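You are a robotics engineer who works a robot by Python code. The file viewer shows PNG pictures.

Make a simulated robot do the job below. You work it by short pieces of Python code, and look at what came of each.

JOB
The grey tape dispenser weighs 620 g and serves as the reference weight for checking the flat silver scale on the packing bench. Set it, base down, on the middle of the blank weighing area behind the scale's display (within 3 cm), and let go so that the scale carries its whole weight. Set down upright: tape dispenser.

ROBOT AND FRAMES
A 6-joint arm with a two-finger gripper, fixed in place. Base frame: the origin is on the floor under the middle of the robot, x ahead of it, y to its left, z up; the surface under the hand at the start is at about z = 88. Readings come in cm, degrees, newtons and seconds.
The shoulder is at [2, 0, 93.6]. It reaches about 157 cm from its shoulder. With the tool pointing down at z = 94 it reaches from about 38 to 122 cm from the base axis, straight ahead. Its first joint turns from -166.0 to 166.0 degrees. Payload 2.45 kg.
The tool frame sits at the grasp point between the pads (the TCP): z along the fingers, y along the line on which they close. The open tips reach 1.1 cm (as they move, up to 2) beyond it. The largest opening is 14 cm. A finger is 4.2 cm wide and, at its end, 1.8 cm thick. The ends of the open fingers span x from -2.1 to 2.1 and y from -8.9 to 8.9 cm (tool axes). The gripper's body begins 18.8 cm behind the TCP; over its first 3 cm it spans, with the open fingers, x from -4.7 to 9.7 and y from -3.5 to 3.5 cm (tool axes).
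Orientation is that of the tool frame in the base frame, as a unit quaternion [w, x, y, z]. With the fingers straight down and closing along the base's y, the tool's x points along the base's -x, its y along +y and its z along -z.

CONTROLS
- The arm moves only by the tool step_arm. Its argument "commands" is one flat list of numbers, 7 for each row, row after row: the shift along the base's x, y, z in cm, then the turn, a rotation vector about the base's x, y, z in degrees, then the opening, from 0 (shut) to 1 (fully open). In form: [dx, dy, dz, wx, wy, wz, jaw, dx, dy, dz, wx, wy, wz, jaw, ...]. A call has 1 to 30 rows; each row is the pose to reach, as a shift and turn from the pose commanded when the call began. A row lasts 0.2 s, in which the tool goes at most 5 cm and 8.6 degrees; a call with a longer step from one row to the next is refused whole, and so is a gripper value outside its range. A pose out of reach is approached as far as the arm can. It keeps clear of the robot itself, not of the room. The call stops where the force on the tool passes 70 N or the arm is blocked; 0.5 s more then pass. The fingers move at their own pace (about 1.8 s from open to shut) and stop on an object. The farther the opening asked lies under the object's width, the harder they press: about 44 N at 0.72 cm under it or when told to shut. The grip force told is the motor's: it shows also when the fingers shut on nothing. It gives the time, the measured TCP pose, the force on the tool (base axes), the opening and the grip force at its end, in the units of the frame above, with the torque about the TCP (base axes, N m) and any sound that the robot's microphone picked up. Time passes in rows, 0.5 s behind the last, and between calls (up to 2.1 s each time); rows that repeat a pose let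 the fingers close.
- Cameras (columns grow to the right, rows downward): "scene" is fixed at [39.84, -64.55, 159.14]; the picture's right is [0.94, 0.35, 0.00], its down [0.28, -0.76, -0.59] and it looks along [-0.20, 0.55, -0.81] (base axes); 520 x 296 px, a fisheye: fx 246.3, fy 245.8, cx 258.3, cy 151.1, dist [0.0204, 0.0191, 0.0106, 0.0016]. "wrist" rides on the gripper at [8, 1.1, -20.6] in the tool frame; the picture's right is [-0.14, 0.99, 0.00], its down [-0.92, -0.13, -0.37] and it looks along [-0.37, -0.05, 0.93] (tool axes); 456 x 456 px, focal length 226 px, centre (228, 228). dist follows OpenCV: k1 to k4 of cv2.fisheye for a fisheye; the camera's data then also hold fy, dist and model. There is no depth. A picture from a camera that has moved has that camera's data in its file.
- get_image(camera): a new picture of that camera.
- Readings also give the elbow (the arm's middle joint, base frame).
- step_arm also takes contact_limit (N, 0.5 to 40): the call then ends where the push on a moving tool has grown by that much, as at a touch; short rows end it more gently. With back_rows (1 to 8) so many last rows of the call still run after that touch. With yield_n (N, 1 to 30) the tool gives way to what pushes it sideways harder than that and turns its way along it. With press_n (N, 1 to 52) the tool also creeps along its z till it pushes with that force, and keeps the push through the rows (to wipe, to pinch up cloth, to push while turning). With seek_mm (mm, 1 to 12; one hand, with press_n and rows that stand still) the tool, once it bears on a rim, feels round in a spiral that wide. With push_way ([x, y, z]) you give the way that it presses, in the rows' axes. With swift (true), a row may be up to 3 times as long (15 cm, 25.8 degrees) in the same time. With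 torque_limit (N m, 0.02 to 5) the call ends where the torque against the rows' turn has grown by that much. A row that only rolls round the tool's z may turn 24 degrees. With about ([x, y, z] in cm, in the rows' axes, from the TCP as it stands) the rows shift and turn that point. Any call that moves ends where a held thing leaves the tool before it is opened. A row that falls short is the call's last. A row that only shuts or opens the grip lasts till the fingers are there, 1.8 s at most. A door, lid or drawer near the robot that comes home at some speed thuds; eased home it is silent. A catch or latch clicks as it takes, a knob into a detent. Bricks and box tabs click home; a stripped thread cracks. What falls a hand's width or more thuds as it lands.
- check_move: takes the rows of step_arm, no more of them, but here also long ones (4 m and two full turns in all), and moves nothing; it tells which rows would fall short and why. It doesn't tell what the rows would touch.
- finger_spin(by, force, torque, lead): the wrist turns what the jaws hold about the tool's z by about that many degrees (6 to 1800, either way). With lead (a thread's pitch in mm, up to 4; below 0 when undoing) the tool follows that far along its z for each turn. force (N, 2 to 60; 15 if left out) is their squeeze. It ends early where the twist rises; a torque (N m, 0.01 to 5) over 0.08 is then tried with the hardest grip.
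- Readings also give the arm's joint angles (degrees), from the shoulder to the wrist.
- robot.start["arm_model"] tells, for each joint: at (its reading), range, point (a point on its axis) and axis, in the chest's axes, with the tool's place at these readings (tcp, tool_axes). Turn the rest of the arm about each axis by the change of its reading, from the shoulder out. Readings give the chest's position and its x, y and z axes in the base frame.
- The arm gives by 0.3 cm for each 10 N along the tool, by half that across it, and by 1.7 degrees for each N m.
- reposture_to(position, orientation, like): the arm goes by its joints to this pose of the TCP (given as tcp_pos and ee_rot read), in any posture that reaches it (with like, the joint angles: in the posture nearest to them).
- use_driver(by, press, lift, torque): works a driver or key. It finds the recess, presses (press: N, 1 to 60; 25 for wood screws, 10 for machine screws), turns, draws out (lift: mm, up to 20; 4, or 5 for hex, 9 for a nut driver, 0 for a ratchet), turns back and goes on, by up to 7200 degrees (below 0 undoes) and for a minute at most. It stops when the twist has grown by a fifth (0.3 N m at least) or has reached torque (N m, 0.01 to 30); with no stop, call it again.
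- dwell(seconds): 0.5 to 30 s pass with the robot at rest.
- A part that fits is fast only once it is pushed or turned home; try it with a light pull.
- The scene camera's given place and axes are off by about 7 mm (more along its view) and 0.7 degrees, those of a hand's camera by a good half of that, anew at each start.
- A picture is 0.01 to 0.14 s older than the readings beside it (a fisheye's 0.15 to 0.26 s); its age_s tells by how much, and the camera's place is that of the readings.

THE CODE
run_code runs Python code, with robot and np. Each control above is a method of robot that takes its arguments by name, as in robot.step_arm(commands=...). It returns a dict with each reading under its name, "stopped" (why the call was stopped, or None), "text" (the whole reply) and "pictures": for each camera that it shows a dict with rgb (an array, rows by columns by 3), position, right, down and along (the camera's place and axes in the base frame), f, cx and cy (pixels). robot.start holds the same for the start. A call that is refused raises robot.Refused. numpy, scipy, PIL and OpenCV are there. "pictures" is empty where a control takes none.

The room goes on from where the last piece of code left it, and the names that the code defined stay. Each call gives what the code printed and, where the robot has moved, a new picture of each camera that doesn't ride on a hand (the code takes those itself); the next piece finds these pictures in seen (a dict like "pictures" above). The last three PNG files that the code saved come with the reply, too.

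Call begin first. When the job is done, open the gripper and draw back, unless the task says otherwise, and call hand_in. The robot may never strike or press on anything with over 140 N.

Request:
begin()

```text
The code runs in /workdir/runs/start0.
time: 0.0
tcp_pos: [78.06, -14.08, 110.79]
ee_rot: [-0.001, 0.0, 1.0, 0.0]
contact_force: [0.6, 0.1, 0.0]
torque: [0.0, -0.02, 0.0]
gripper_width: 14.01
finger_force: 0.1
joint angles: [10.5, 16.7, 0.0, 95.5, 0.0, 67.7, -10.4]
elbow: [26.12, -4.42, 159.55]
chest position: [-0.02, -0.08, 93.51]
chest axes: [[1.0, 0.0, -0.0001], [0.0, 1.0, 0.0], [0.0001, 0.0, 1.0]]
at 0 s; pictures: scene
```

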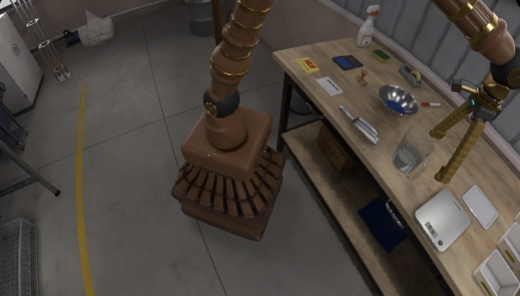

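```python
from PIL import Image
import cv2, json
print({k:(v if k!='pictures' else list(v.keys())) for k,v in robot.start.items()})
def save(p,name,s=2,crop=None):
    im=Image.fromarray(p['rgb'].astype(np.uint8))
    if crop: im=im.crop(crop)
    im=im.resize((int(im.width*s),int(im.height*s)),Image.LANCZOS); im.save(name)
r=robot.get_image(camera='wrist'); print({k:v for k,v in r.items() if k!='pictures'})
pw=r['pictures']['wrist']; print({k:v for k,v in pw.items() if k!='rgb'})
save(pw,'w.png',2)
ps=robot.get_image(camera='scene')['pictures']['scene']; print({k:v for k,v in ps.items() if k!='rgb'})
save(ps,'s.png',4,(260,0,520,296))
```

```text
{'stopped': None, 'text': 'time: 0.0\ntcp_pos: [78.06, -14.08, 110.79]\nee_rot: [-0.001, 0.0, 1.0, 0.0]\ncontact_force: [0.6, 0.1, 0.0]\ntorque: [0.0, -0.02, 0.0]\ngripper_width: 14.01\nfinger_force: 0.1\njoint angles: [10.5, 16.7, 0.0, 95.5, 0.0, 67.7, -10.4]\nelbow: [26.12, -4.42, 159.55]\nchest position: [-0.02, -0.08, 93.51]\nchest axes: [[1.0, 0.0, -0.0001], [0.0, 1.0, 0.0], [0.0001, 0.0, 1.0]]', 'time': 0.0, 'tcp_pos': [78.06, -14.08, 110.79], 'ee_rot': [-0.001, 0.0, 1.0, 0.0], 'contact_force': [0.6, 0.1, 0.0], 'torque': [0.0, -0.02, 0.0], 'gripper_width': 14.01, 'finger_force': 0.1, 'joint angles': [10.5, 16.7, 0.0, 95.5, 0.0, 67.7, -10.4], 'elbow': [26.12, -4.42, 159.55], 'chest position': [-0.02, -0.08, 93.51], 'chest axes': [[1.0, 0.0, -0.0001], [0.0, 1.0, 0.0], [0.0001, 0.0, 1.0]], 'pictures': ['scene', 'wrist'], 'arm_model': {'at': [10.45, 16.7, 0.0, 95.54, 0.0, 67.75, -10.45], 'range': [[-164.0, 164.0], [-84.0, 118.0], [0.0, 0.0], [2.0, 147.0], [-164.0, 164.0], [-115.0, 115.0], [-172.0, 172.0]], 'point': [[1.99, 0.0, -21.69], [1.99, 0.0, 0.03], [7.92, -1.09, 20.14], [26.3, -4.48, 65.69], [44.11, -7.77, 63.48], [78.15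, -14.05, 49.33], [78.15, -14.05, 42.33]], 'axis': [[0.0001, 0.0, -1.0], [0.1814, 0.9834, 0.0], [0.0, 0.0, 0.0], [0.1814, 0.9834, 0.0], [0.9102, -0.1679, -0.3785], [0.1814, 0.9834, 0.0], [0.0002, 0.0, -1.0]], 'slides': [False, False, False, False, False, False, False], 'tcp': [78.16, -14.05, 17.33], 'tool_axes': [[-1.0, 0.0, -0.0002], [0.0, 1.0, 0.0], [0.0002, 0.0, -1.0]]}}
{'stopped': None, 'text': 'taken', 'taken': ''}
{'position': array([ 70.15, -12.88, 131.49]), 'right': array([0.1373, 0.9905, 0.0011]), 'down': array([ 0.921, -0.128,  0.368]), 'along': array([ 0.3647, -0.0495, -0.9298]), 'f': 226.5, 'cx': 228.0, 'cy': 228.0, 'age_s': 0.113}
{'position': array([ 39.84, -64.55, 159.14]), 'right': array([0.9383, 0.3459, 0.    ]), 'down': array([ 0.2798, -0.759 , -0.5879]), 'along': array([-0.2034,  0.5516, -0.8089]), 'f': 246.3, 'cx': 258.3, 'cy': 151.1, 'fy': 245.8, 'dist': array([0.0204, 0.0191, 0.0106, 0.0016]), 'model': 'fisheye', 'age_s': 0.179}
at 0 s; pictures: w.png, s.png
```

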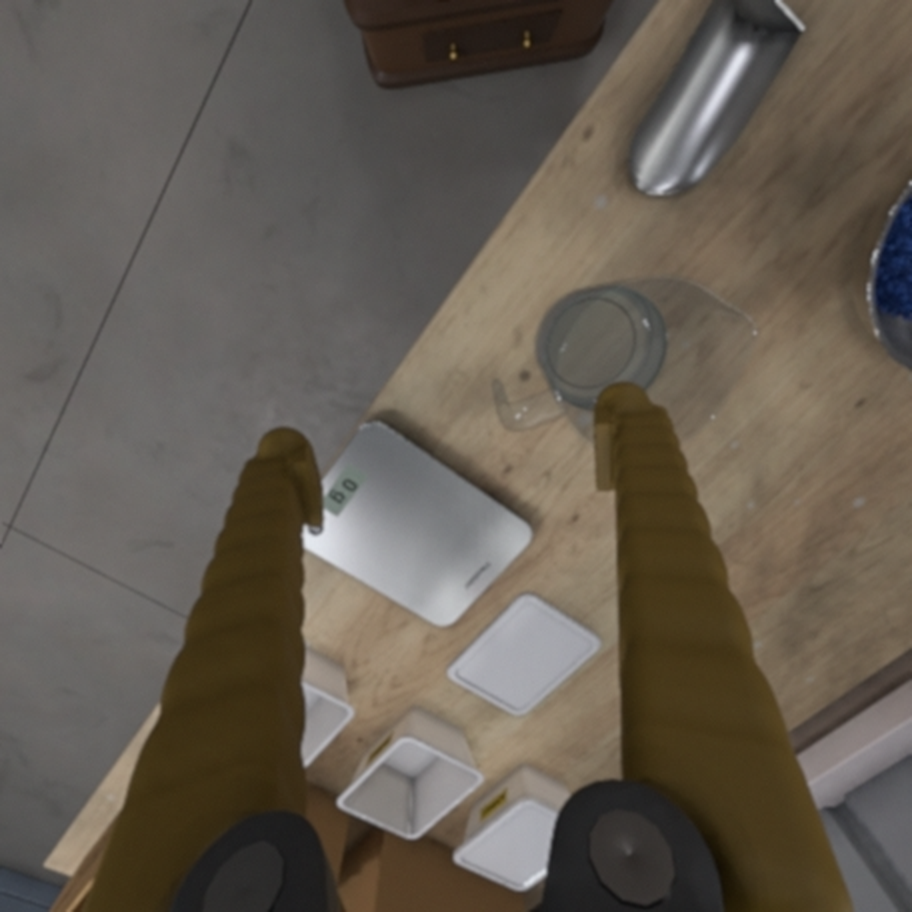

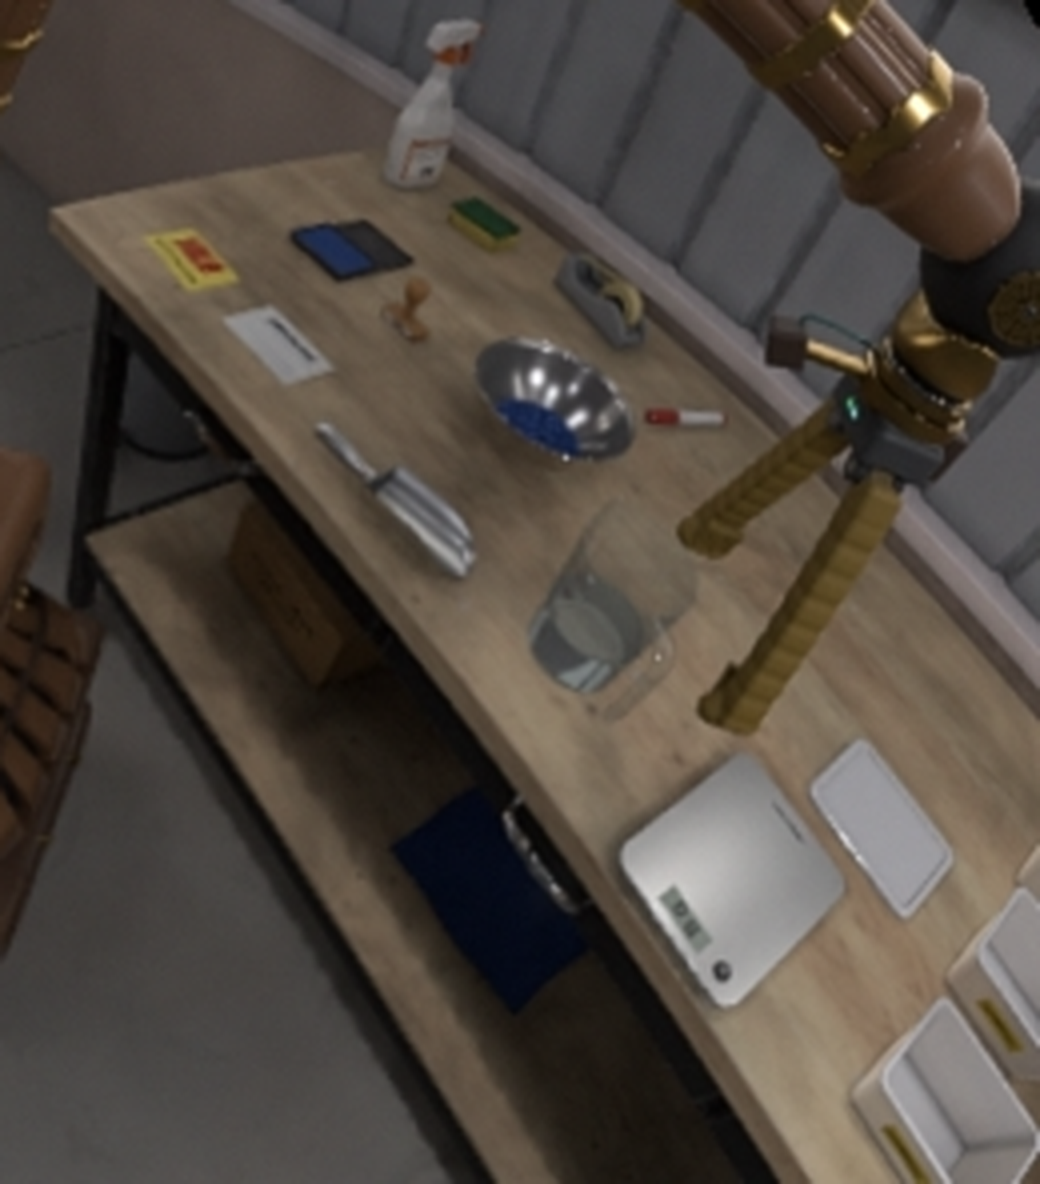

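```python
from scipy.spatial.transform import Rotation as Rot
def ray(p,u,v):
    if p.get('model')=='fisheye':
        K=np.array([[p['f'],0,p['cx']],[0,p['fy'],p['cy']],[0,0,1.]])
        x,y=cv2.fisheye.undistortPoints(np.array([[[u,v]]],float),K,np.array(p['dist'],float))[0,0]
    else:
        x=(u-p['cx'])/p['f']; y=(v-p['cy'])/p['f']
    d=x*np.array(p['right'])+y*np.array(p['down'])+np.array(p['along'])
    return d/np.linalg.norm(d)
def hit(p,u,v,z):
    d=ray(p,u,v); o=np.array(p['position']); return o+d*(z-o[2])/d[2]
def proj(p,P):
    d=np.array(P,float)-np.array(p['position']); c=np.array([d@p['right'],d@p['down'],d@p['along']])
    if p.get('model')=='fisheye':
        K=np.array([[p['f'],0,p['cx']],[0,p['fy'],p['cy']],[0,0,1.]])
        return cv2.fisheye.distortPoints(np.array([[[c[0]/c[2],c[1]/c[2]]]]),K,np.array(p['dist'],float))[0,0]
    return np.array([p['cx']+p['f']*c[0]/c[2],p['cy']+p['f']*c[1]/c[2]])
def tri(obs):
    A=np.zeros((3,3));b=np.zeros(3)
    for p,u,v in obs:
        d=ray(p,u,v);M=np.eye(3)-np.outer(d,d);A+=M;b+=M@np.array(p['position'])
    P=np.linalg.solve(A,b)
    return P,[np.round(proj(p,P)-[u,v],1) for p,u,v in obs]
np.set_printoptions(precision=2,suppress=True)
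S=lambda x,y:(260+x/4,y/4)
for n,(x,y),z in [('disp a',(570,280),89),('disp b',(630,340),89),('bowl',(555,400),96),('jug',(585,650),88),('jugtop',(640,560),106),('marker',(685,417),89),('sponge',(485,222),90),('spray',(415,180),88),('sc1',(745,755),90),('sc2',(620,860),90),('sc3',(725,1005),90),('sc4',(845,885),90),('wall1',(500,180),88),('wall2',(1030,720),88)]:
    print(n,hit(ps,*S(x,y),z))
for (a,b) in [((745,755),(535,530)),((620,860),(372,420)),((845,885),(447,630)),((860,738),(528,592)),((465,577),(655,195))]:
    print(tri([(ps,*S(*a)),(pw,b[0]/2,b[1]/2)]))
```

```text
disp a [79.23 65.03 89.  ]
disp b [87.41 54.33 89.  ]
bowl [71.36 25.08 96.  ]
jug [77.66 -1.34 88.  ]
jugtop [ 73.52  -6.28 106.  ]
marker [93.85 40.86 89.  ]
sponge [65.97 72.45 90.  ]
spray [55.35 83.76 88.  ]
sc1 [94.6  -9.44 90.  ]
sc2 [ 80.47 -24.08  90.  ]
sc3 [ 91.52 -34.5   90.  ]
sc4 [105.74 -20.25  90.  ]
wall1 [69.87 93.06 88.  ]
wall2 [142.55  10.42  88.  ]
(array([96.74, -7.69, 87.9 ]), [array([1. , 0.1]), array([ 0.1, -1.7])])
(array([ 81.98, -22.9 ,  87.92]), [array([0.7, 0.3]), array([ 0.3, -1.3])])
(array([107.92, -19.18,  88.78]), [array([ 2. , -0.1]), array([-0.2, -3.3])])
(array([ 99.91, -10.29,  97.66]), [array([-5.1, -0.3]), array([-0.5, 10.5])])
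(array([65.63,  6.15, 84.61]), [array([0.3, 0.5]), array([ 0.9, -1.3])])
at 0 s; pictures: none, as the robot has not moved
```

```python
state={'r':robot.start}
def cur():
    r=state['r']; q=r['ee_rot']; return np.array(r['tcp_pos'],float),Rot.from_quat([q[1],q[2],q[3],q[0]])
R0=Rot.from_matrix(np.array([[-1,0,0],[0,1,0],[0,0,-1.]]))
def Ryaw(a): return Rot.from_euler('z',a,degrees=True)*R0
cmd={'p':np.array([78.06,-14.08,110.79]),'R':R0,'jaw':1.0}
def brief(r):
    print({k:r.get(k) for k in ['time','tcp_pos','ee_rot','contact_force','torque','gripper_width','finger_force','joint angles','stopped']})
    extra=[l for l in r['text'].split('\n') if not any(l.startswith(k) for k in ['time','tcp_pos','ee_rot','contact_force','torque','gripper_width','finger_force','joint angles','elbow','chest'])]
    if extra: print(extra)
def rows_to(p,R=None,jaw=None,step=3.0,astep=6.0,hold=1,smooth=True):
    R=cmd['R'] if R is None else R; jaw=cmd['jaw'] if jaw is None else jaw
    d=np.array(p,float)-cmd['p']; w=(R*cmd['R'].inv()).as_rotvec(degrees=True)
    k=1.5 if smooth else 1
    n=int(max(1,np.ceil(k*np.linalg.norm(d)/step),np.ceil(k*np.linalg.norm(w)/astep)))
    rows=[]
    for i in range(1,n+1):
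        t=i/n; s=t*t*(3-2*t) if smooth else t
        rows.append(list(d*s)+list(w*s)+[jaw])
    rows+= [rows[-1]]*hold
    return rows,R,jaw
def move(p,R=None,jaw=None,step=3.0,astep=6.0,hold=1,smooth=True,quiet=False,**kw):
    rows,R,jaw=rows_to(p,R,jaw,step,astep,hold,smooth)
    assert len(rows)<=30,len(rows)
    r=robot.step_arm(commands=[float(x) for row in rows for x in row],**kw)
    state['r']=r
    if r['stopped']:
        cmd['p'],cmd['R']=cur()
    else:
        cmd['p']=np.array(p,float);cmd['R']=R
    cmd['jaw']=jaw
    if not quiet: brief(r)
    return r
def wrist(): return robot.get_image(camera='wrist')['pictures']['wrist']
def scene(): return robot.get_image(camera='scene')['pictures']['scene']
r=move([78.06,-14.08,124]); print(r['pictures'].keys())
w1=wrist(); save(w1,'w1.png',2)
r=move([94,-22,122],Ryaw(-45))
w2=wrist(); save(w2,'w2.png',2)
```

```text
{'time': 1.8, 'tcp_pos': [78.18, -14.06, 124.21], 'ee_rot': [0.0, 0.0, 1.0, 0.0], 'contact_force': [0.0, 0.6, -0.6], 'torque': [0.02, 0.01, -0.02], 'gripper_width': 14.01, 'finger_force': 0.0, 'joint angles': [10.5, 14.6, 0.0, 84.5, 0.0, 80.9, -10.5], 'stopped': None}
["joints allow a turn about the tool's z of: [180.0, -160.0]"]
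dict_keys([])
{'time': 4.7, 'tcp_pos': [94.1, -22.08, 122.03], 'ee_rot': [-0.004, 0.384, 0.923, 0.001], 'contact_force': [0.4, -1.0, -0.8], 'torque': [0.01, -0.04, 0.02], 'gripper_width': 14.01, 'finger_force': 0.1, 'joint angles': [13.5, 30.5, 0.0, 61.7, 0.0, 88.0, 31.7], 'stopped': None}
["joints allow a turn about the tool's z of: [140.0, -200.0]"]
at 5 s; pictures: scene, w1.png, w2.png
```

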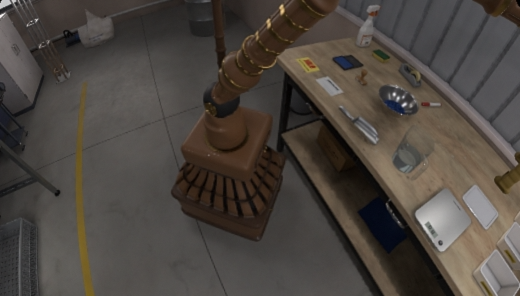

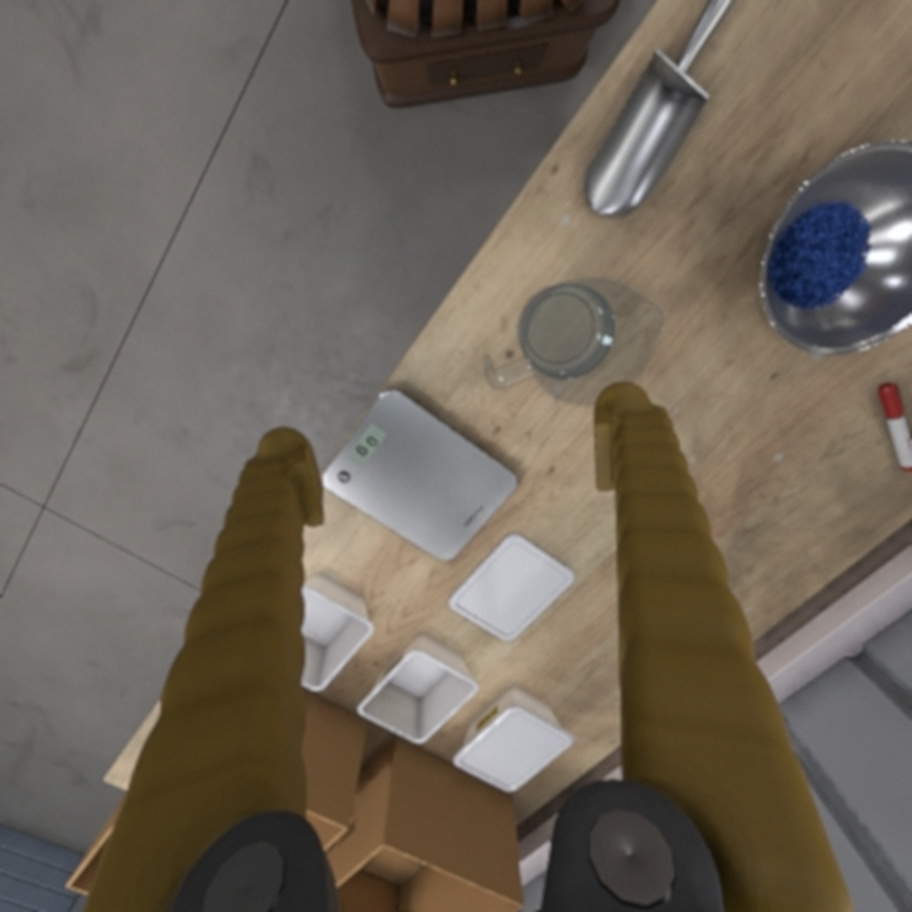

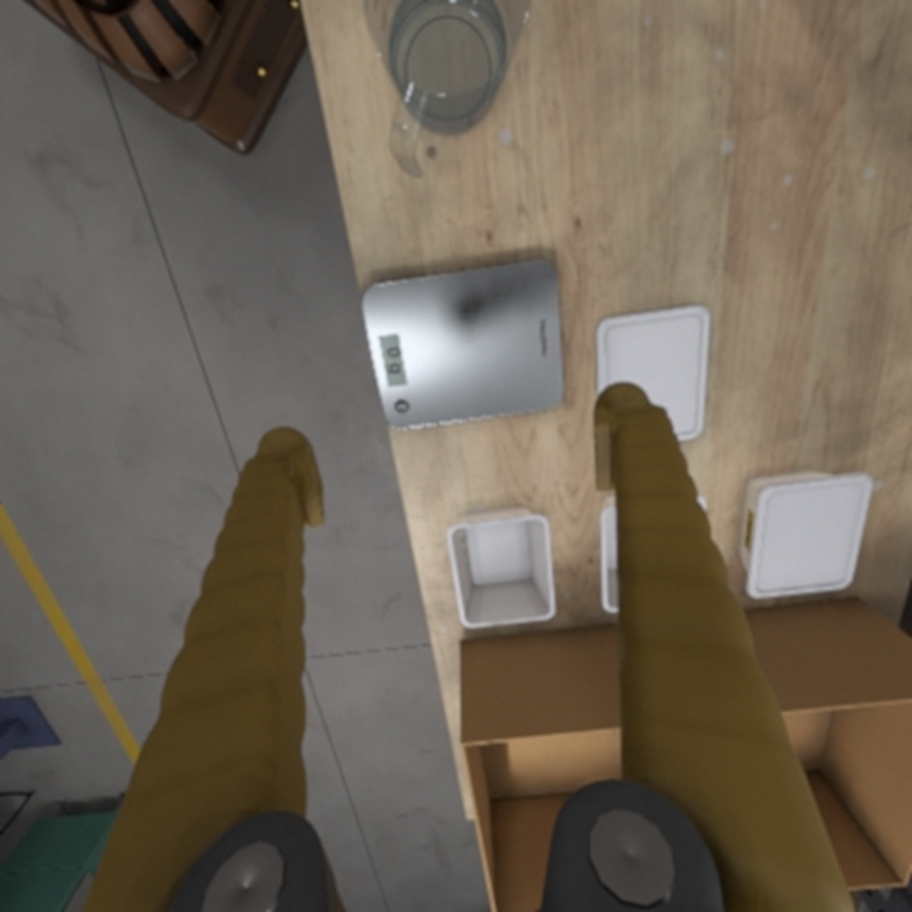

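```python
def zoom(p,name,crop,s=6,grid=10):
    from PIL import ImageDraw
    im=Image.fromarray(p['rgb'].astype(np.uint8)).crop(crop)
    im=im.resize((im.width*s,im.height*s),Image.BICUBIC); d=ImageDraw.Draw(im)
    for u in range((crop[0]//grid+1)*grid,crop[2],grid):
        x=(u-crop[0]+.5)*s; d.line([(x,0),(x,8)],fill=(255,0,0)); d.text((x+2,8),str(u),fill=(255,0,0))
    for v in range((crop[1]//grid+1)*grid,crop[3],grid):
        y=(v-crop[1]+.5)*s; d.line([(0,y),(8,y)],fill=(255,0,0)); d.text((10,y-4),str(v),fill=(255,0,0))
    im.save(name)
zoom(w2,'a.png',(170,115,300,225),7)
zoom(w1,'b.png',(150,180,280,290),7)
zoom(pw,'c.png',(145,205,275,320),7)
```

```text
at 5 s; pictures: a.png, b.png, c.png
```

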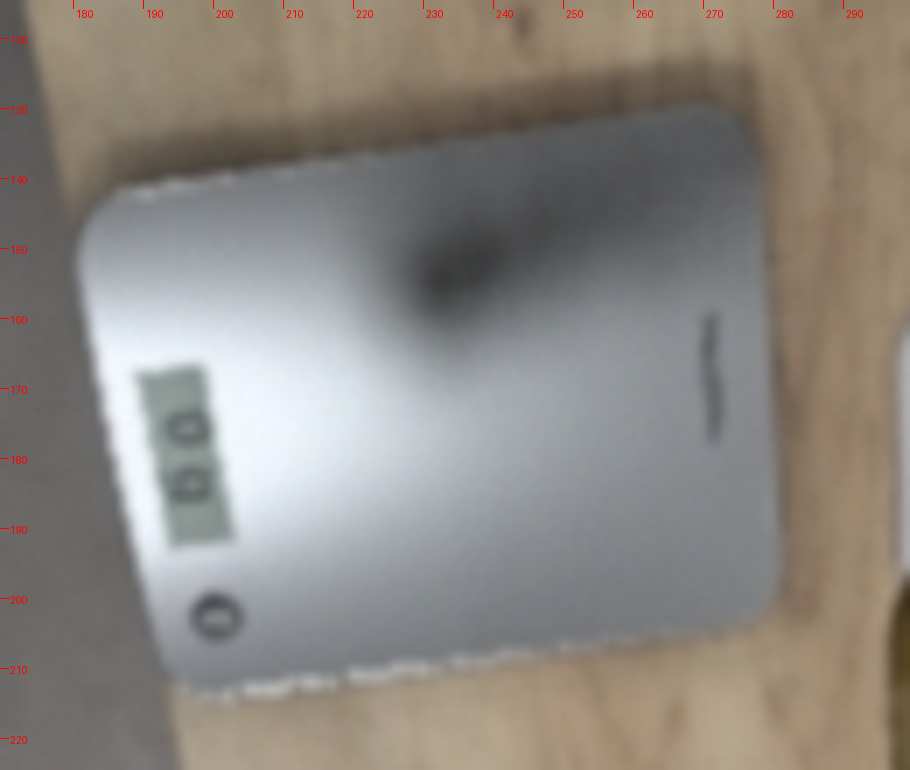

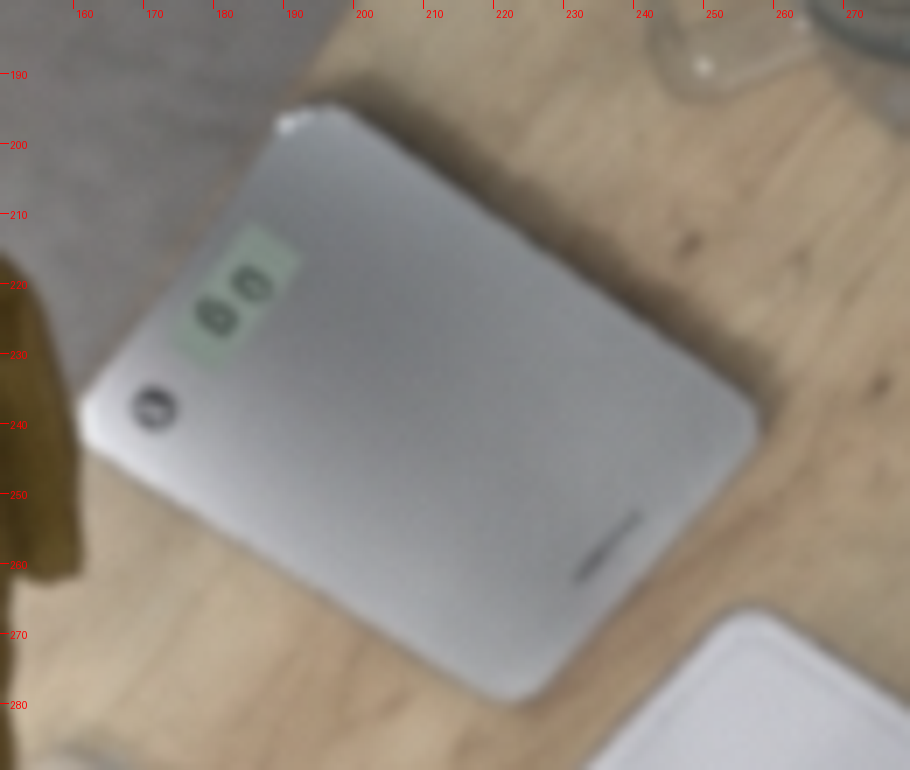

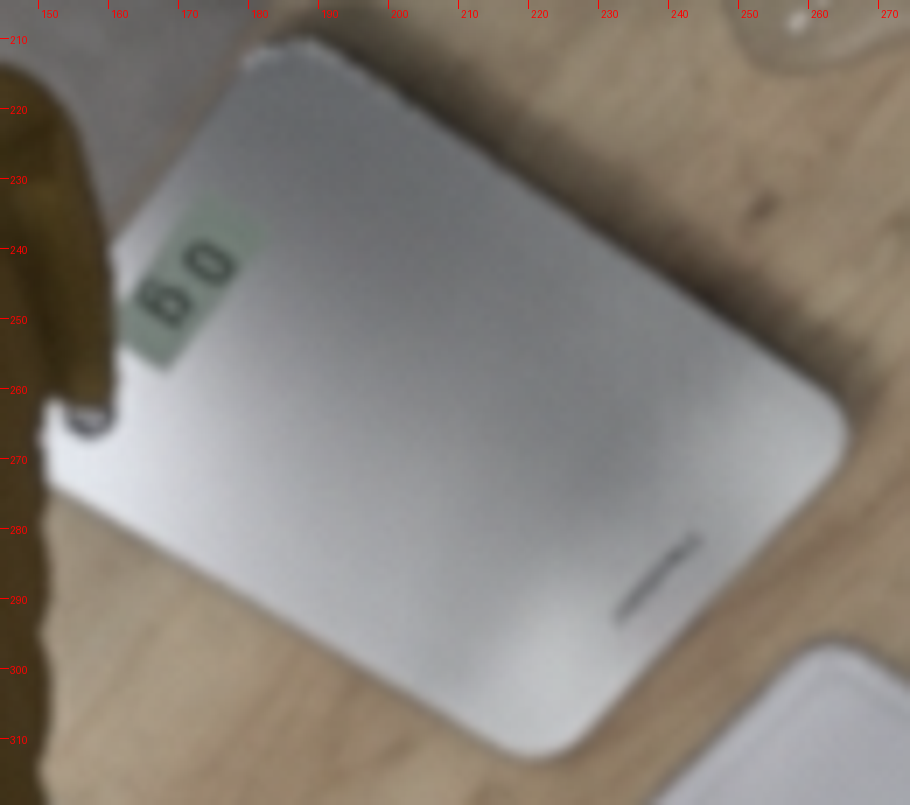

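```python
A=lambda x,y:(w2,170+x/7-.5,115+y/7-.5)
B=lambda x,y:(w1,150+x/7-.5,180+y/7-.5)
C=lambda x,y:(pw,145+x/7-.5,205+y/7-.5)
print('button',tri([A(217,617),B(154,408)]))
print('0',tri([A(188,429),B(254,285),C(210,265)]))
print('g',tri([A(188,485),B(217,318),C(163,302)]))
print('logo',tri([A(712,377),B(607,549),C(657,579)]))
print('knot',tri([A(524,20),B(689,244),C(762,208)]))
for z in [88,89,89.5,90]:
    print(z,[hit(*A(*c),z) for c in [(68,190),(757,97),(782,625),(172,703),(217,617),(135,371),(205,364),(236,541),(171,548)]])
```

```text
button (array([ 92.37, -31.09,  90.03]), [array([ 0., -0.]), array([-0.1, -0. ])])
0 (array([ 88.05, -26.35,  89.93]), [array([ 0.3, -0.3]), array([-0.1, -0.1]), array([-0.5,  0.1])])
g (array([ 89.08, -27.93,  89.94]), [array([ 0.2, -0.1]), array([ 0. , -0.3]), array([-0.3,  0.3])])
logo (array([100.72, -14.82,  89.93]), [array([ 0.2, -0. ]), array([ 0. , -0.3]), array([-0.2,  0.3])])
knot (array([ 89.32, -10.18,  88.05]), [array([-0.1,  0.2]), array([ 0.2, -0.1]), array([-0.1,  0.1])])
88 [array([ 80.62, -22.86,  88.  ]), array([96.58, -7.43, 88.  ]), array([108.74, -19.84,  88.  ]), array([ 93.  , -35.33,  88.  ]), array([ 92.49, -31.69,  88.  ]), array([ 85.48, -26.32,  88.  ]), array([ 87.23, -24.72,  88.  ]), array([ 91.48, -29.04,  88.  ]), array([ 89.8 , -30.61,  88.  ])]
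89 [array([ 80.78, -22.73,  89.  ]), array([96.45, -7.58, 89.  ]), array([108.38, -19.77,  89.  ]), array([ 92.93, -34.97,  89.  ]), array([ 92.43, -31.4 ,  89.  ]), array([ 85.55, -26.13,  89.  ]), array([ 87.27, -24.56,  89.  ]), array([ 91.44, -28.79,  89.  ]), array([ 89.79, -30.34,  89.  ])]
89.5 [array([ 80.86, -22.67,  89.5 ]), array([96.38, -7.66, 89.5 ]), array([108.2 , -19.73,  89.5 ]), array([ 92.9 , -34.79,  89.5 ]), array([ 92.4 , -31.26,  89.5 ]), array([ 85.58, -26.03,  89.5 ]), array([ 87.29, -24.47,  89.5 ]), array([ 91.42, -28.67,  89.5 ]), array([ 89.78, -30.2 ,  89.5 ])]
90 [array([ 80.94, -22.6 ,  90.  ]), array([96.31, -7.74, 90.  ]), array([108.03, -19.69,  90.  ]), array([ 92.86, -34.61,  90.  ]), array([ 92.37, -31.11,  90.  ]), array([ 85.62, -25.94,  90.  ]), array([ 87.31, -24.39,  90.  ]), array([ 91.4 , -28.55,  90.  ]), array([ 89.78, -30.07,  90.  ])]
at 5 s; pictures: none, as the robot has not moved
```

```python
r=move([80,20,126],Ryaw(-45),step=4)
w3=wrist(); save(w3,'w3.png',2)
```

```text
{'time': 8.3, 'tcp_pos': [80.39, 19.88, 126.14], 'ee_rot': [-0.002, 0.384, 0.924, -0.001], 'contact_force': [0.9, 0.4, -0.1], 'torque': [0.01, 0.01, 0.03], 'gripper_width': 14.01, 'finger_force': 0.0, 'joint angles': [-14.3, 17.5, 0.0, 78.3, 0.0, 84.4, 59.5], 'stopped': None}
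["joints allow a turn about the tool's z of: [110.0, -230.0]"]
at 8 s; pictures: scene, w3.png
```

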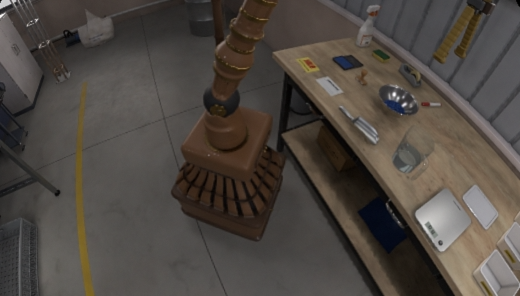

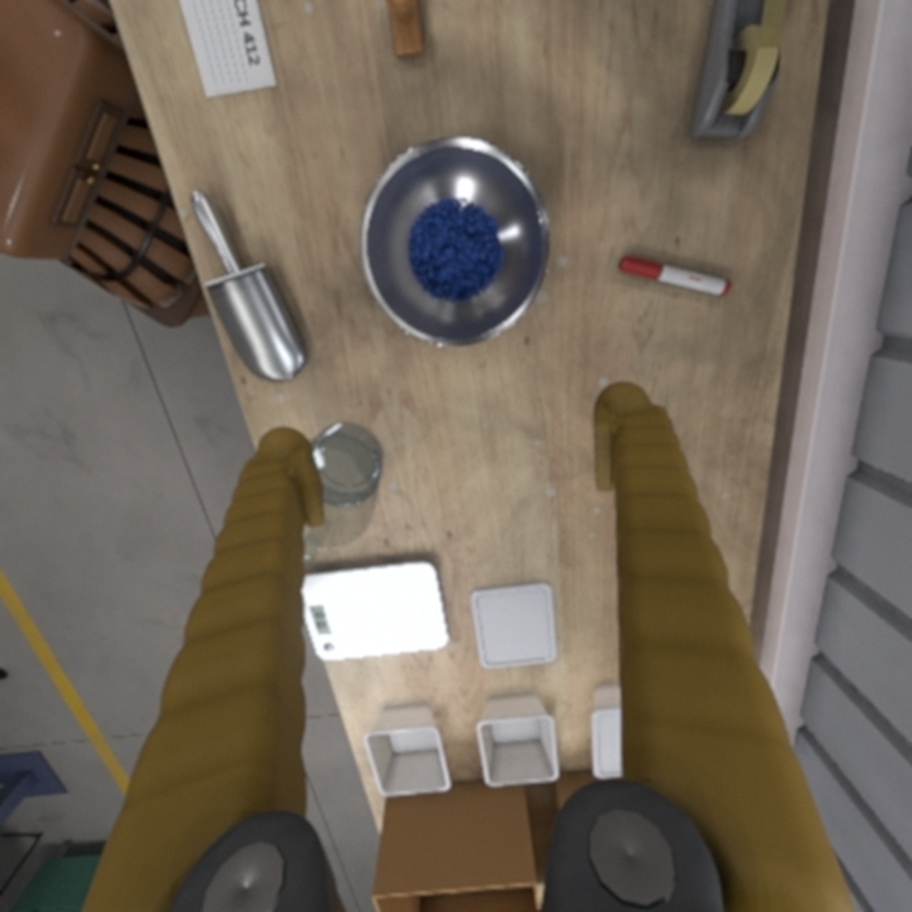

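```python
print([hit(w3,u/2,v/2,88) for u,v in [(695,137),(745,140),(828,0),(760,550)]])
r=move([72,51,122],Ryaw(-45),step=4)
w4=wrist(); save(w4,'w4.png',2)
```

```text
[array([87.49, 53.09, 88.  ]), array([92.05, 56.17, 88.  ]), array([89.39, 68.85, 88.  ]), array([135.07,  23.07,  88.  ])]
{'time': 11.3, 'tcp_pos': [72.17, 51.16, 122.0], 'ee_rot': [-0.002, 0.384, 0.924, -0.001], 'contact_force': [-0.4, -0.1, -0.4], 'torque': [0.03, -0.02, 0.02], 'gripper_width': 14.01, 'finger_force': 0.0, 'joint angles': [-36.0, 22.9, 0.0, 74.3, 0.1, 83.0, 81.2], 'stopped': None}
["joints allow a turn about the tool's z of: [90.0, -250.0]"]
at 11 s; pictures: scene, w4.png
```

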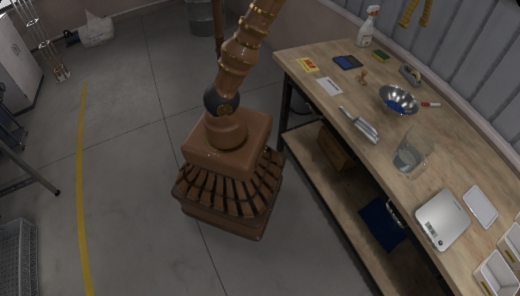

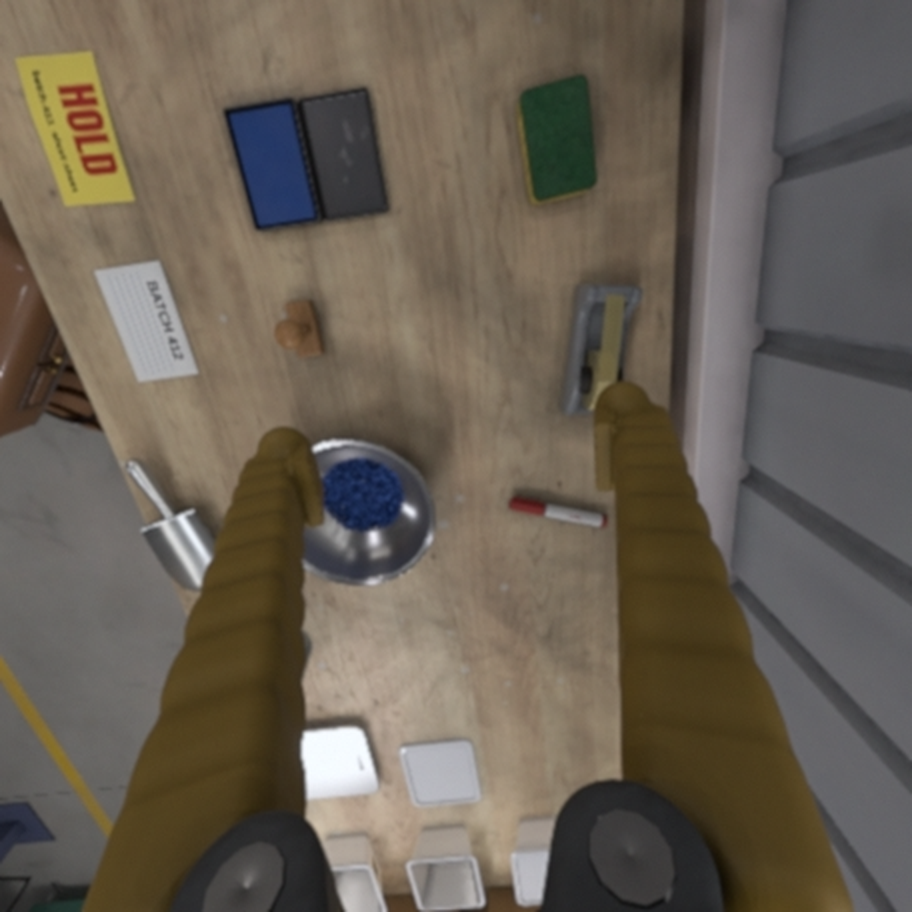

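```python
nv=np.array([1,1,0])/2**.5; tv=np.array([-1,1,0])/2**.5
def line2(obs):
    A_=[];b=[]
    for p,u,v in obs:
        d=ray(p,u,v); o=np.array(p['position']); d2=np.array([d@nv,d[2]]); d2/=np.linalg.norm(d2); m=np.array([d2[1],-d2[0]])
        A_.append(m); b.append(m@np.array([o@nv,o[2]]))
    return np.linalg.lstsq(np.array(A_),np.array(b),rcond=None)[0]
print('bench edge',line2([(w3,828/2,0),(w3,760/2,550/2),(w4,683/2,0),(w4,671/2,400/2)]))
print('ledge/wall',line2([(w3,882/2,345/2),(w3,820/2,650/2),(w4,778/2,180/2),(w4,735/2,580/2)]))
print('ledge front',line2([(w3,865/2,0),(w3,770/2,600/2),(w4,722/2,0),(w4,700/2,400/2)]))
zoom(w4,'a.png',(260,125,340,225),9)
zoom(w3,'b.png',(330,0,410,85),9)
zoom(scene(),'c.png',(385,50,440,100),16,5)
```

```text
bench edge [113.35  85.81]
ledge/wall [119.66  92.72]
ledge front [118.04  83.79]
at 11 s; pictures: a.png, b.png, c.png
```

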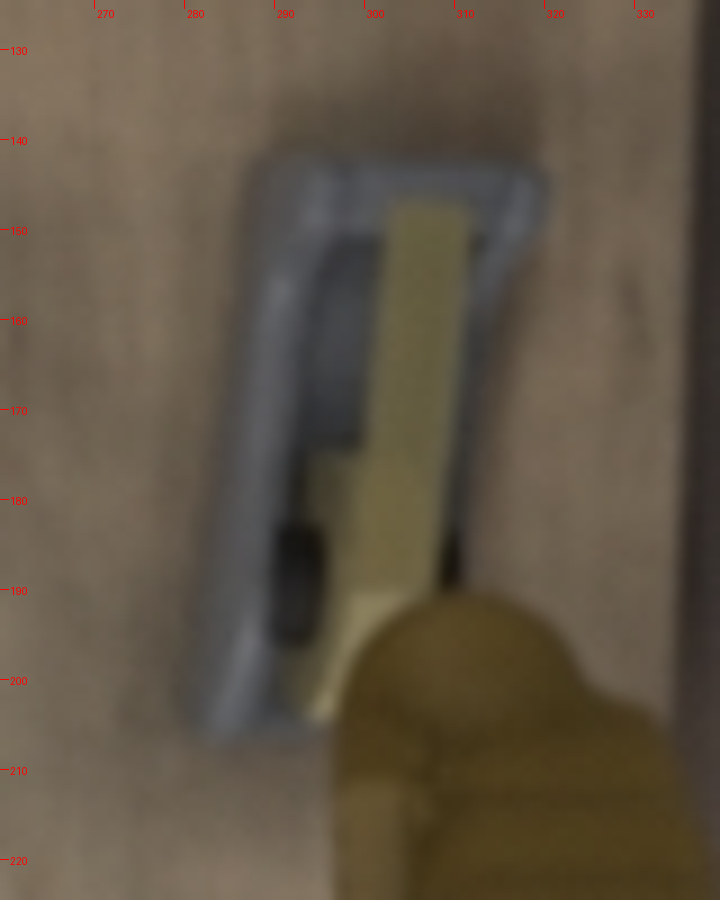

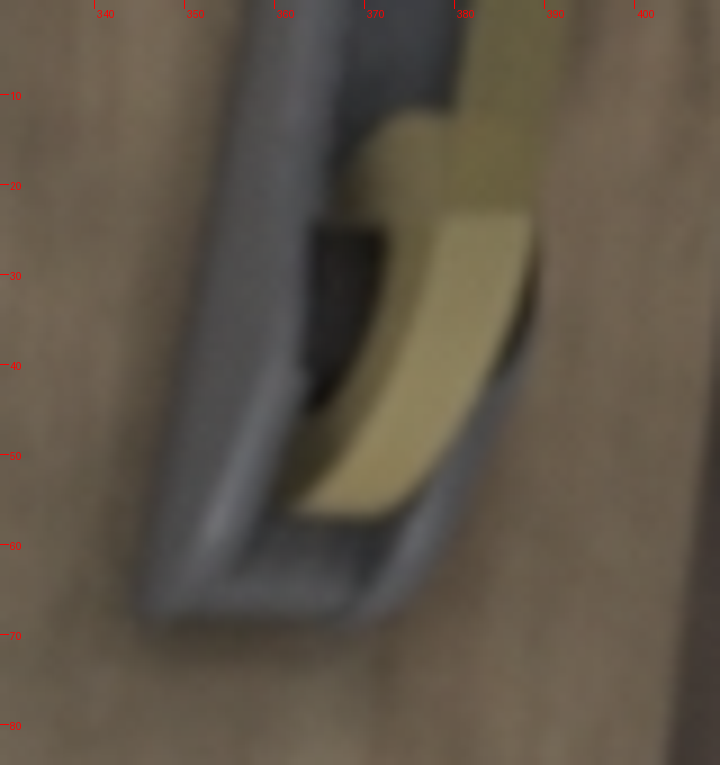

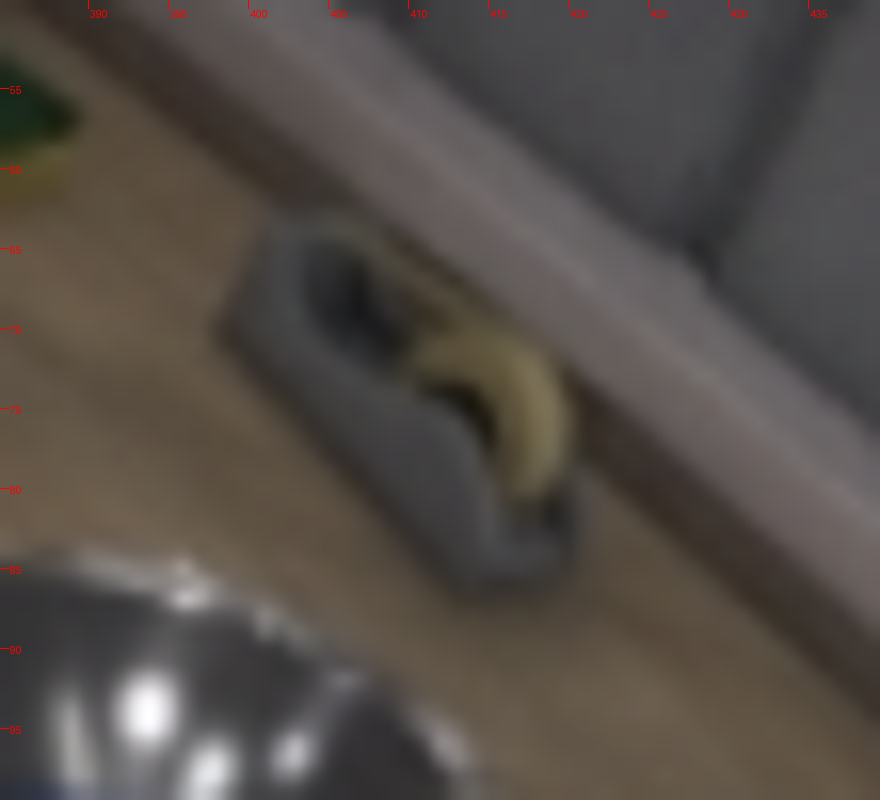

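```python
a=hit(w4,287,143,88); b=hit(w4,280.5,206,88); print(a,b,np.degrees(np.arctan2(*(a-b)[1::-1])),np.linalg.norm(a-b))
print(hit(w3,345,68,88),hit(w3,372,69,88),hit(w3,356.5,0,88))
r=move([85,58,114],Ryaw(-54),jaw=0.85,step=3)
w5=wrist(); save(w5,'w5.png',2)
```

```text
[78.35 64.77 88.  ] [87.04 52.88 88.  ] 126.16443857145129 14.725643633160475
[86.99 52.83 88.  ] [91.82 56.23 88.  ] [80.25 62.01 88.  ]
{'time': 13.6, 'tcp_pos': [84.77, 57.98, 114.18], 'ee_rot': [0.001, 0.452, 0.892, -0.001], 'contact_force': [-0.3, 0.5, 0.1], 'torque': [0.0, 0.01, -0.02], 'gripper_width': 11.87, 'finger_force': 0.1, 'joint angles': [-35.0, 37.0, 0.0, 58.6, -0.2, 84.4, 88.8], 'stopped': None}
["joints allow a turn about the tool's z of: [80.0, -260.0]"]
at 14 s; pictures: scene, w5.png
```

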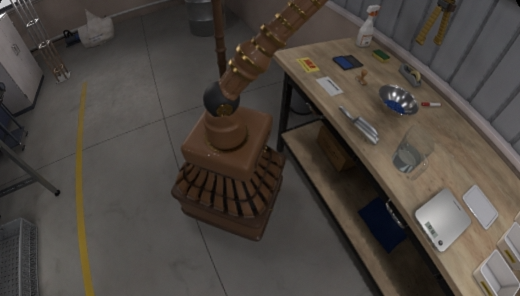

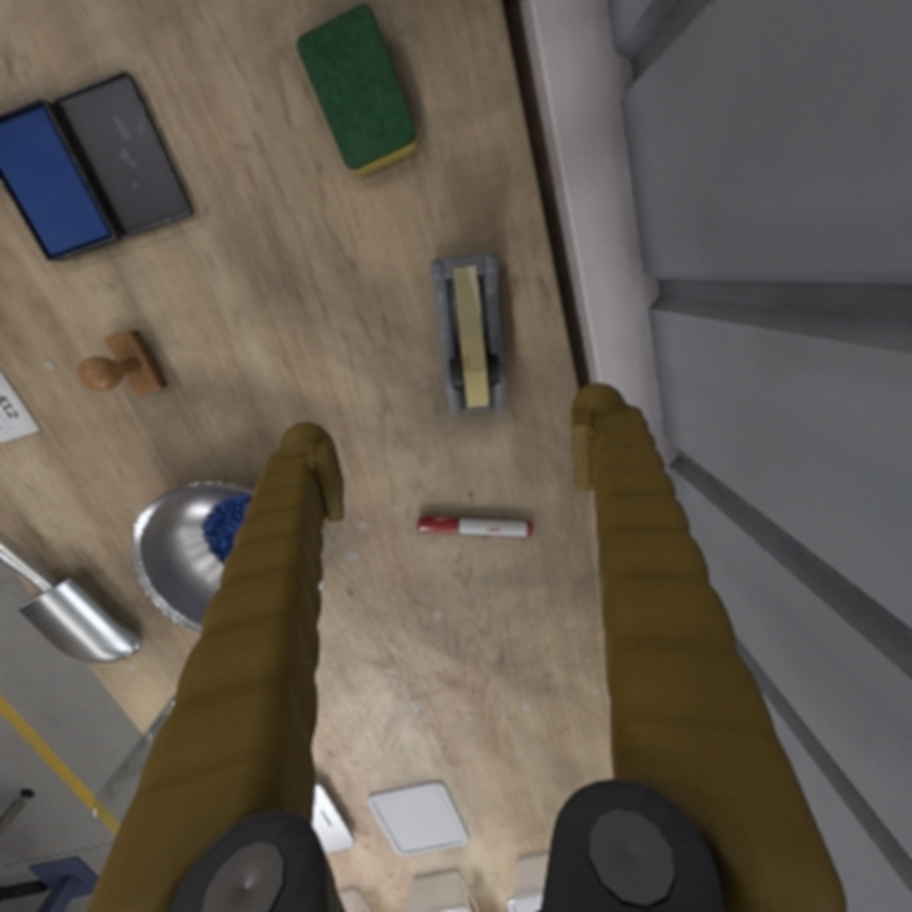

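```python
zoom(w5,'a.png',(195,115,275,220),9)
r=move([85,60,104],Ryaw(-54),jaw=0.85,step=3)
w6=wrist(); save(w6,'w6.png',2)
zoom(w6,'b.png',(190,140,285,270),8)
```

```text
{'time': 15.3, 'tcp_pos': [85.23, 59.94, 104.12], 'ee_rot': [0.002, 0.452, 0.892, 0.0], 'contact_force': [-0.5, 0.1, -0.6], 'torque': [-0.03, 0.02, -0.04], 'gripper_width': 11.87, 'finger_force': 0.2, 'joint angles': [-35.8, 39.2, 0.0, 64.8, -0.2, 75.9, 89.6], 'stopped': None}
["joints allow a turn about the tool's z of: [80.0, -260.0]"]
at 15 s; pictures: scene, a.png, w6.png, b.png
```

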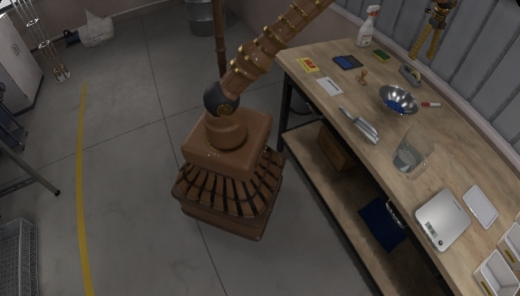

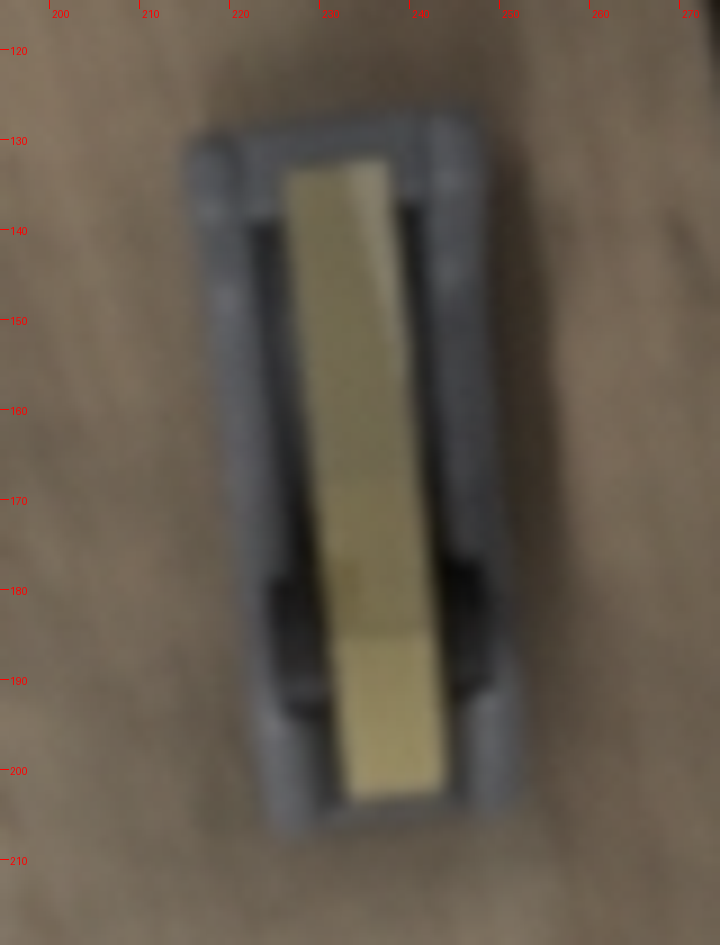

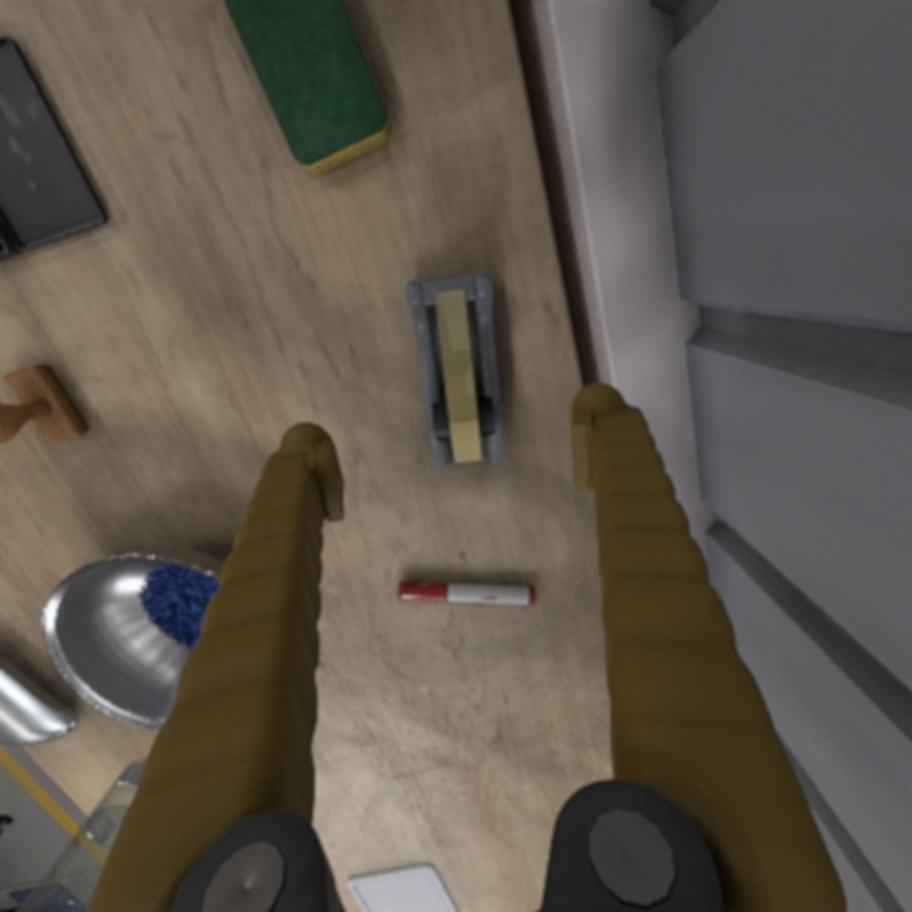

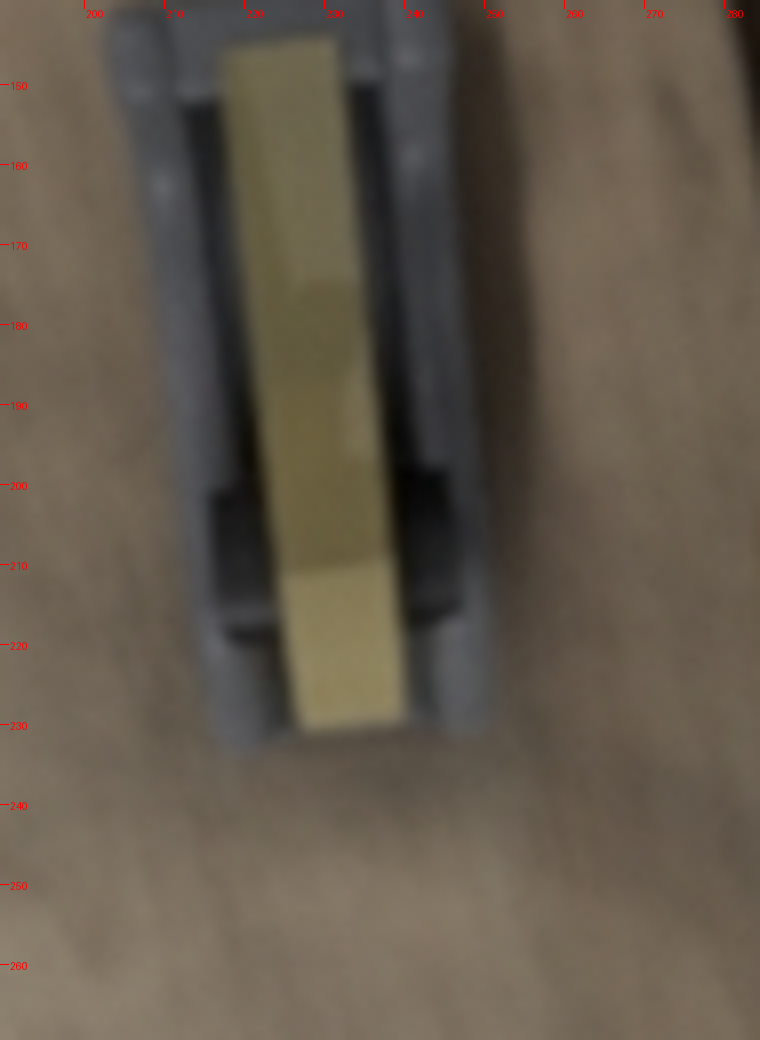

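```python
P5=lambda x,y:(w5,195+x/9-.5,115+y/9-.5)
P6=lambda x,y:(w6,190+x/8-.5,140+y/8-.5)
P4=lambda x,y:(w4,260+x/9-.5,125+y/9-.5)
P3=lambda x,y:(w3,330+x/9-.5,y/9-.5)
ax=np.array([np.cos(np.radians(126)),np.sin(np.radians(126)),0]); ay=np.array([np.cos(np.radians(36)),np.sin(np.radians(36)),0])
O=np.array([85,60,88.])
def loc(P): return np.array([(P-O)@ax,(P-O)@ay,P[2]-88])
for n,o in [('tape end L',[P5(283,170),P6(220,47),P4(388,202)]),('tape end R',[P5(388,158),P6(336,36),P4(472,203)]),('roll top L',[P5(332,638),P6(282,574),P4(352,593),P3(440,215)]),('roll top R',[P5(432,632),P6(391,565),P3(531,212)]),('hub L',[P5(270,580),P6(208,491),P4(277,525),P3(312,225)]),('inner L',[P5(249,226),P6(181,105),P4(330,238)])]:
    P,e=tri(o); print(n,P,loc(P),e)
for n,o,z in [('fl',P5(185,135),93),('fr',P5(483,105),93),('bl',P5(272,838),89),('br',P5(522,815),89),('bl6',P6(215,752),90),('br6',P6(490,735),90),('ml',P6(160,350),91),('mr',P6(475,330),91)]:
    print(n,loc(hit(*o,z)))
print(loc(a),loc(b))
```

```text
tape end L [80.46 65.53 92.84] [ 7.14 -0.42  4.84] [array([0.3, 0.3]), array([-0.4, -0.2]), array([ 0. , -0.1])]
tape end R [82.07 66.64 92.78] [7.1  1.54 4.78] [array([0.1, 0.2]), array([-0.2, -0.5]), array([0. , 0.2])]
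roll top L [85.46 58.39 94.29] [-1.57 -0.58  6.29] [array([0.6, 0.6]), array([-0.3, -0.1]), array([-0.3, -0.3]), array([ 0.1, -0.3])]
roll top R [86.99 59.47 94.34] [-1.6   1.3   6.34] [array([0., 0.]), array([-0.6, -0.4]), array([0.4, 0.3])]
hub L [83.92 58.42 91.42] [-0.65 -1.8   3.42] [array([0.2, 0.1]), array([ 0.3, -0.3]), array([-0.5,  0.4]), array([ 0.1, -0.5])]
inner L [80.29 64.32 91.5 ] [ 6.26 -1.27  3.5 ] [array([0.1, 0.2]), array([-0.1, -0.2]), array([ 0., -0.])]
fl [ 8.04 -2.21  5.  ]
fr [7.8  3.38 5.  ]
bl [-6.93 -2.73  1.  ]
br [-7.16  3.1   1.  ]
bl6 [-6.61 -2.7   2.  ]
br6 [-6.99  3.02  2.  ]
ml [ 1.98 -2.36  3.  ]
mr [1.57 3.47 3.  ]
[ 7.77 -2.58  0.  ] [-6.96 -2.53  0.  ]
at 15 s; pictures: none, as the robot has not moved
```

```python
G=O+0.3*ax+0.38*ay; print(G)
Rg=Ryaw(-53.3)
r=move([G[0],G[1],97],Rg,jaw=0.72,step=2.5,hold=3)
w7=wrist(); save(w7,'w7.png',2)
zoom(w7,'b.png',(160,150,300,290),6)
```

```text
[85.13 60.47 88.  ]
{'time': 16.9, 'tcp_pos': [85.21, 60.72, 97.11], 'ee_rot': [0.001, 0.448, 0.894, -0.001], 'contact_force': [-0.6, -0.1, 0.3], 'torque': [-0.02, 0.03, 0.0], 'gripper_width': 10.09, 'finger_force': 0.1, 'joint angles': [-36.1, 41.1, 0.0, 68.7, -0.2, 70.3, 89.5], 'stopped': None}
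['mean force: [0.16, 0.15, 0.1]', "joints allow a turn about the tool's z of: [80.0, -260.0]"]
at 17 s; pictures: scene, w7.png, b.png
```

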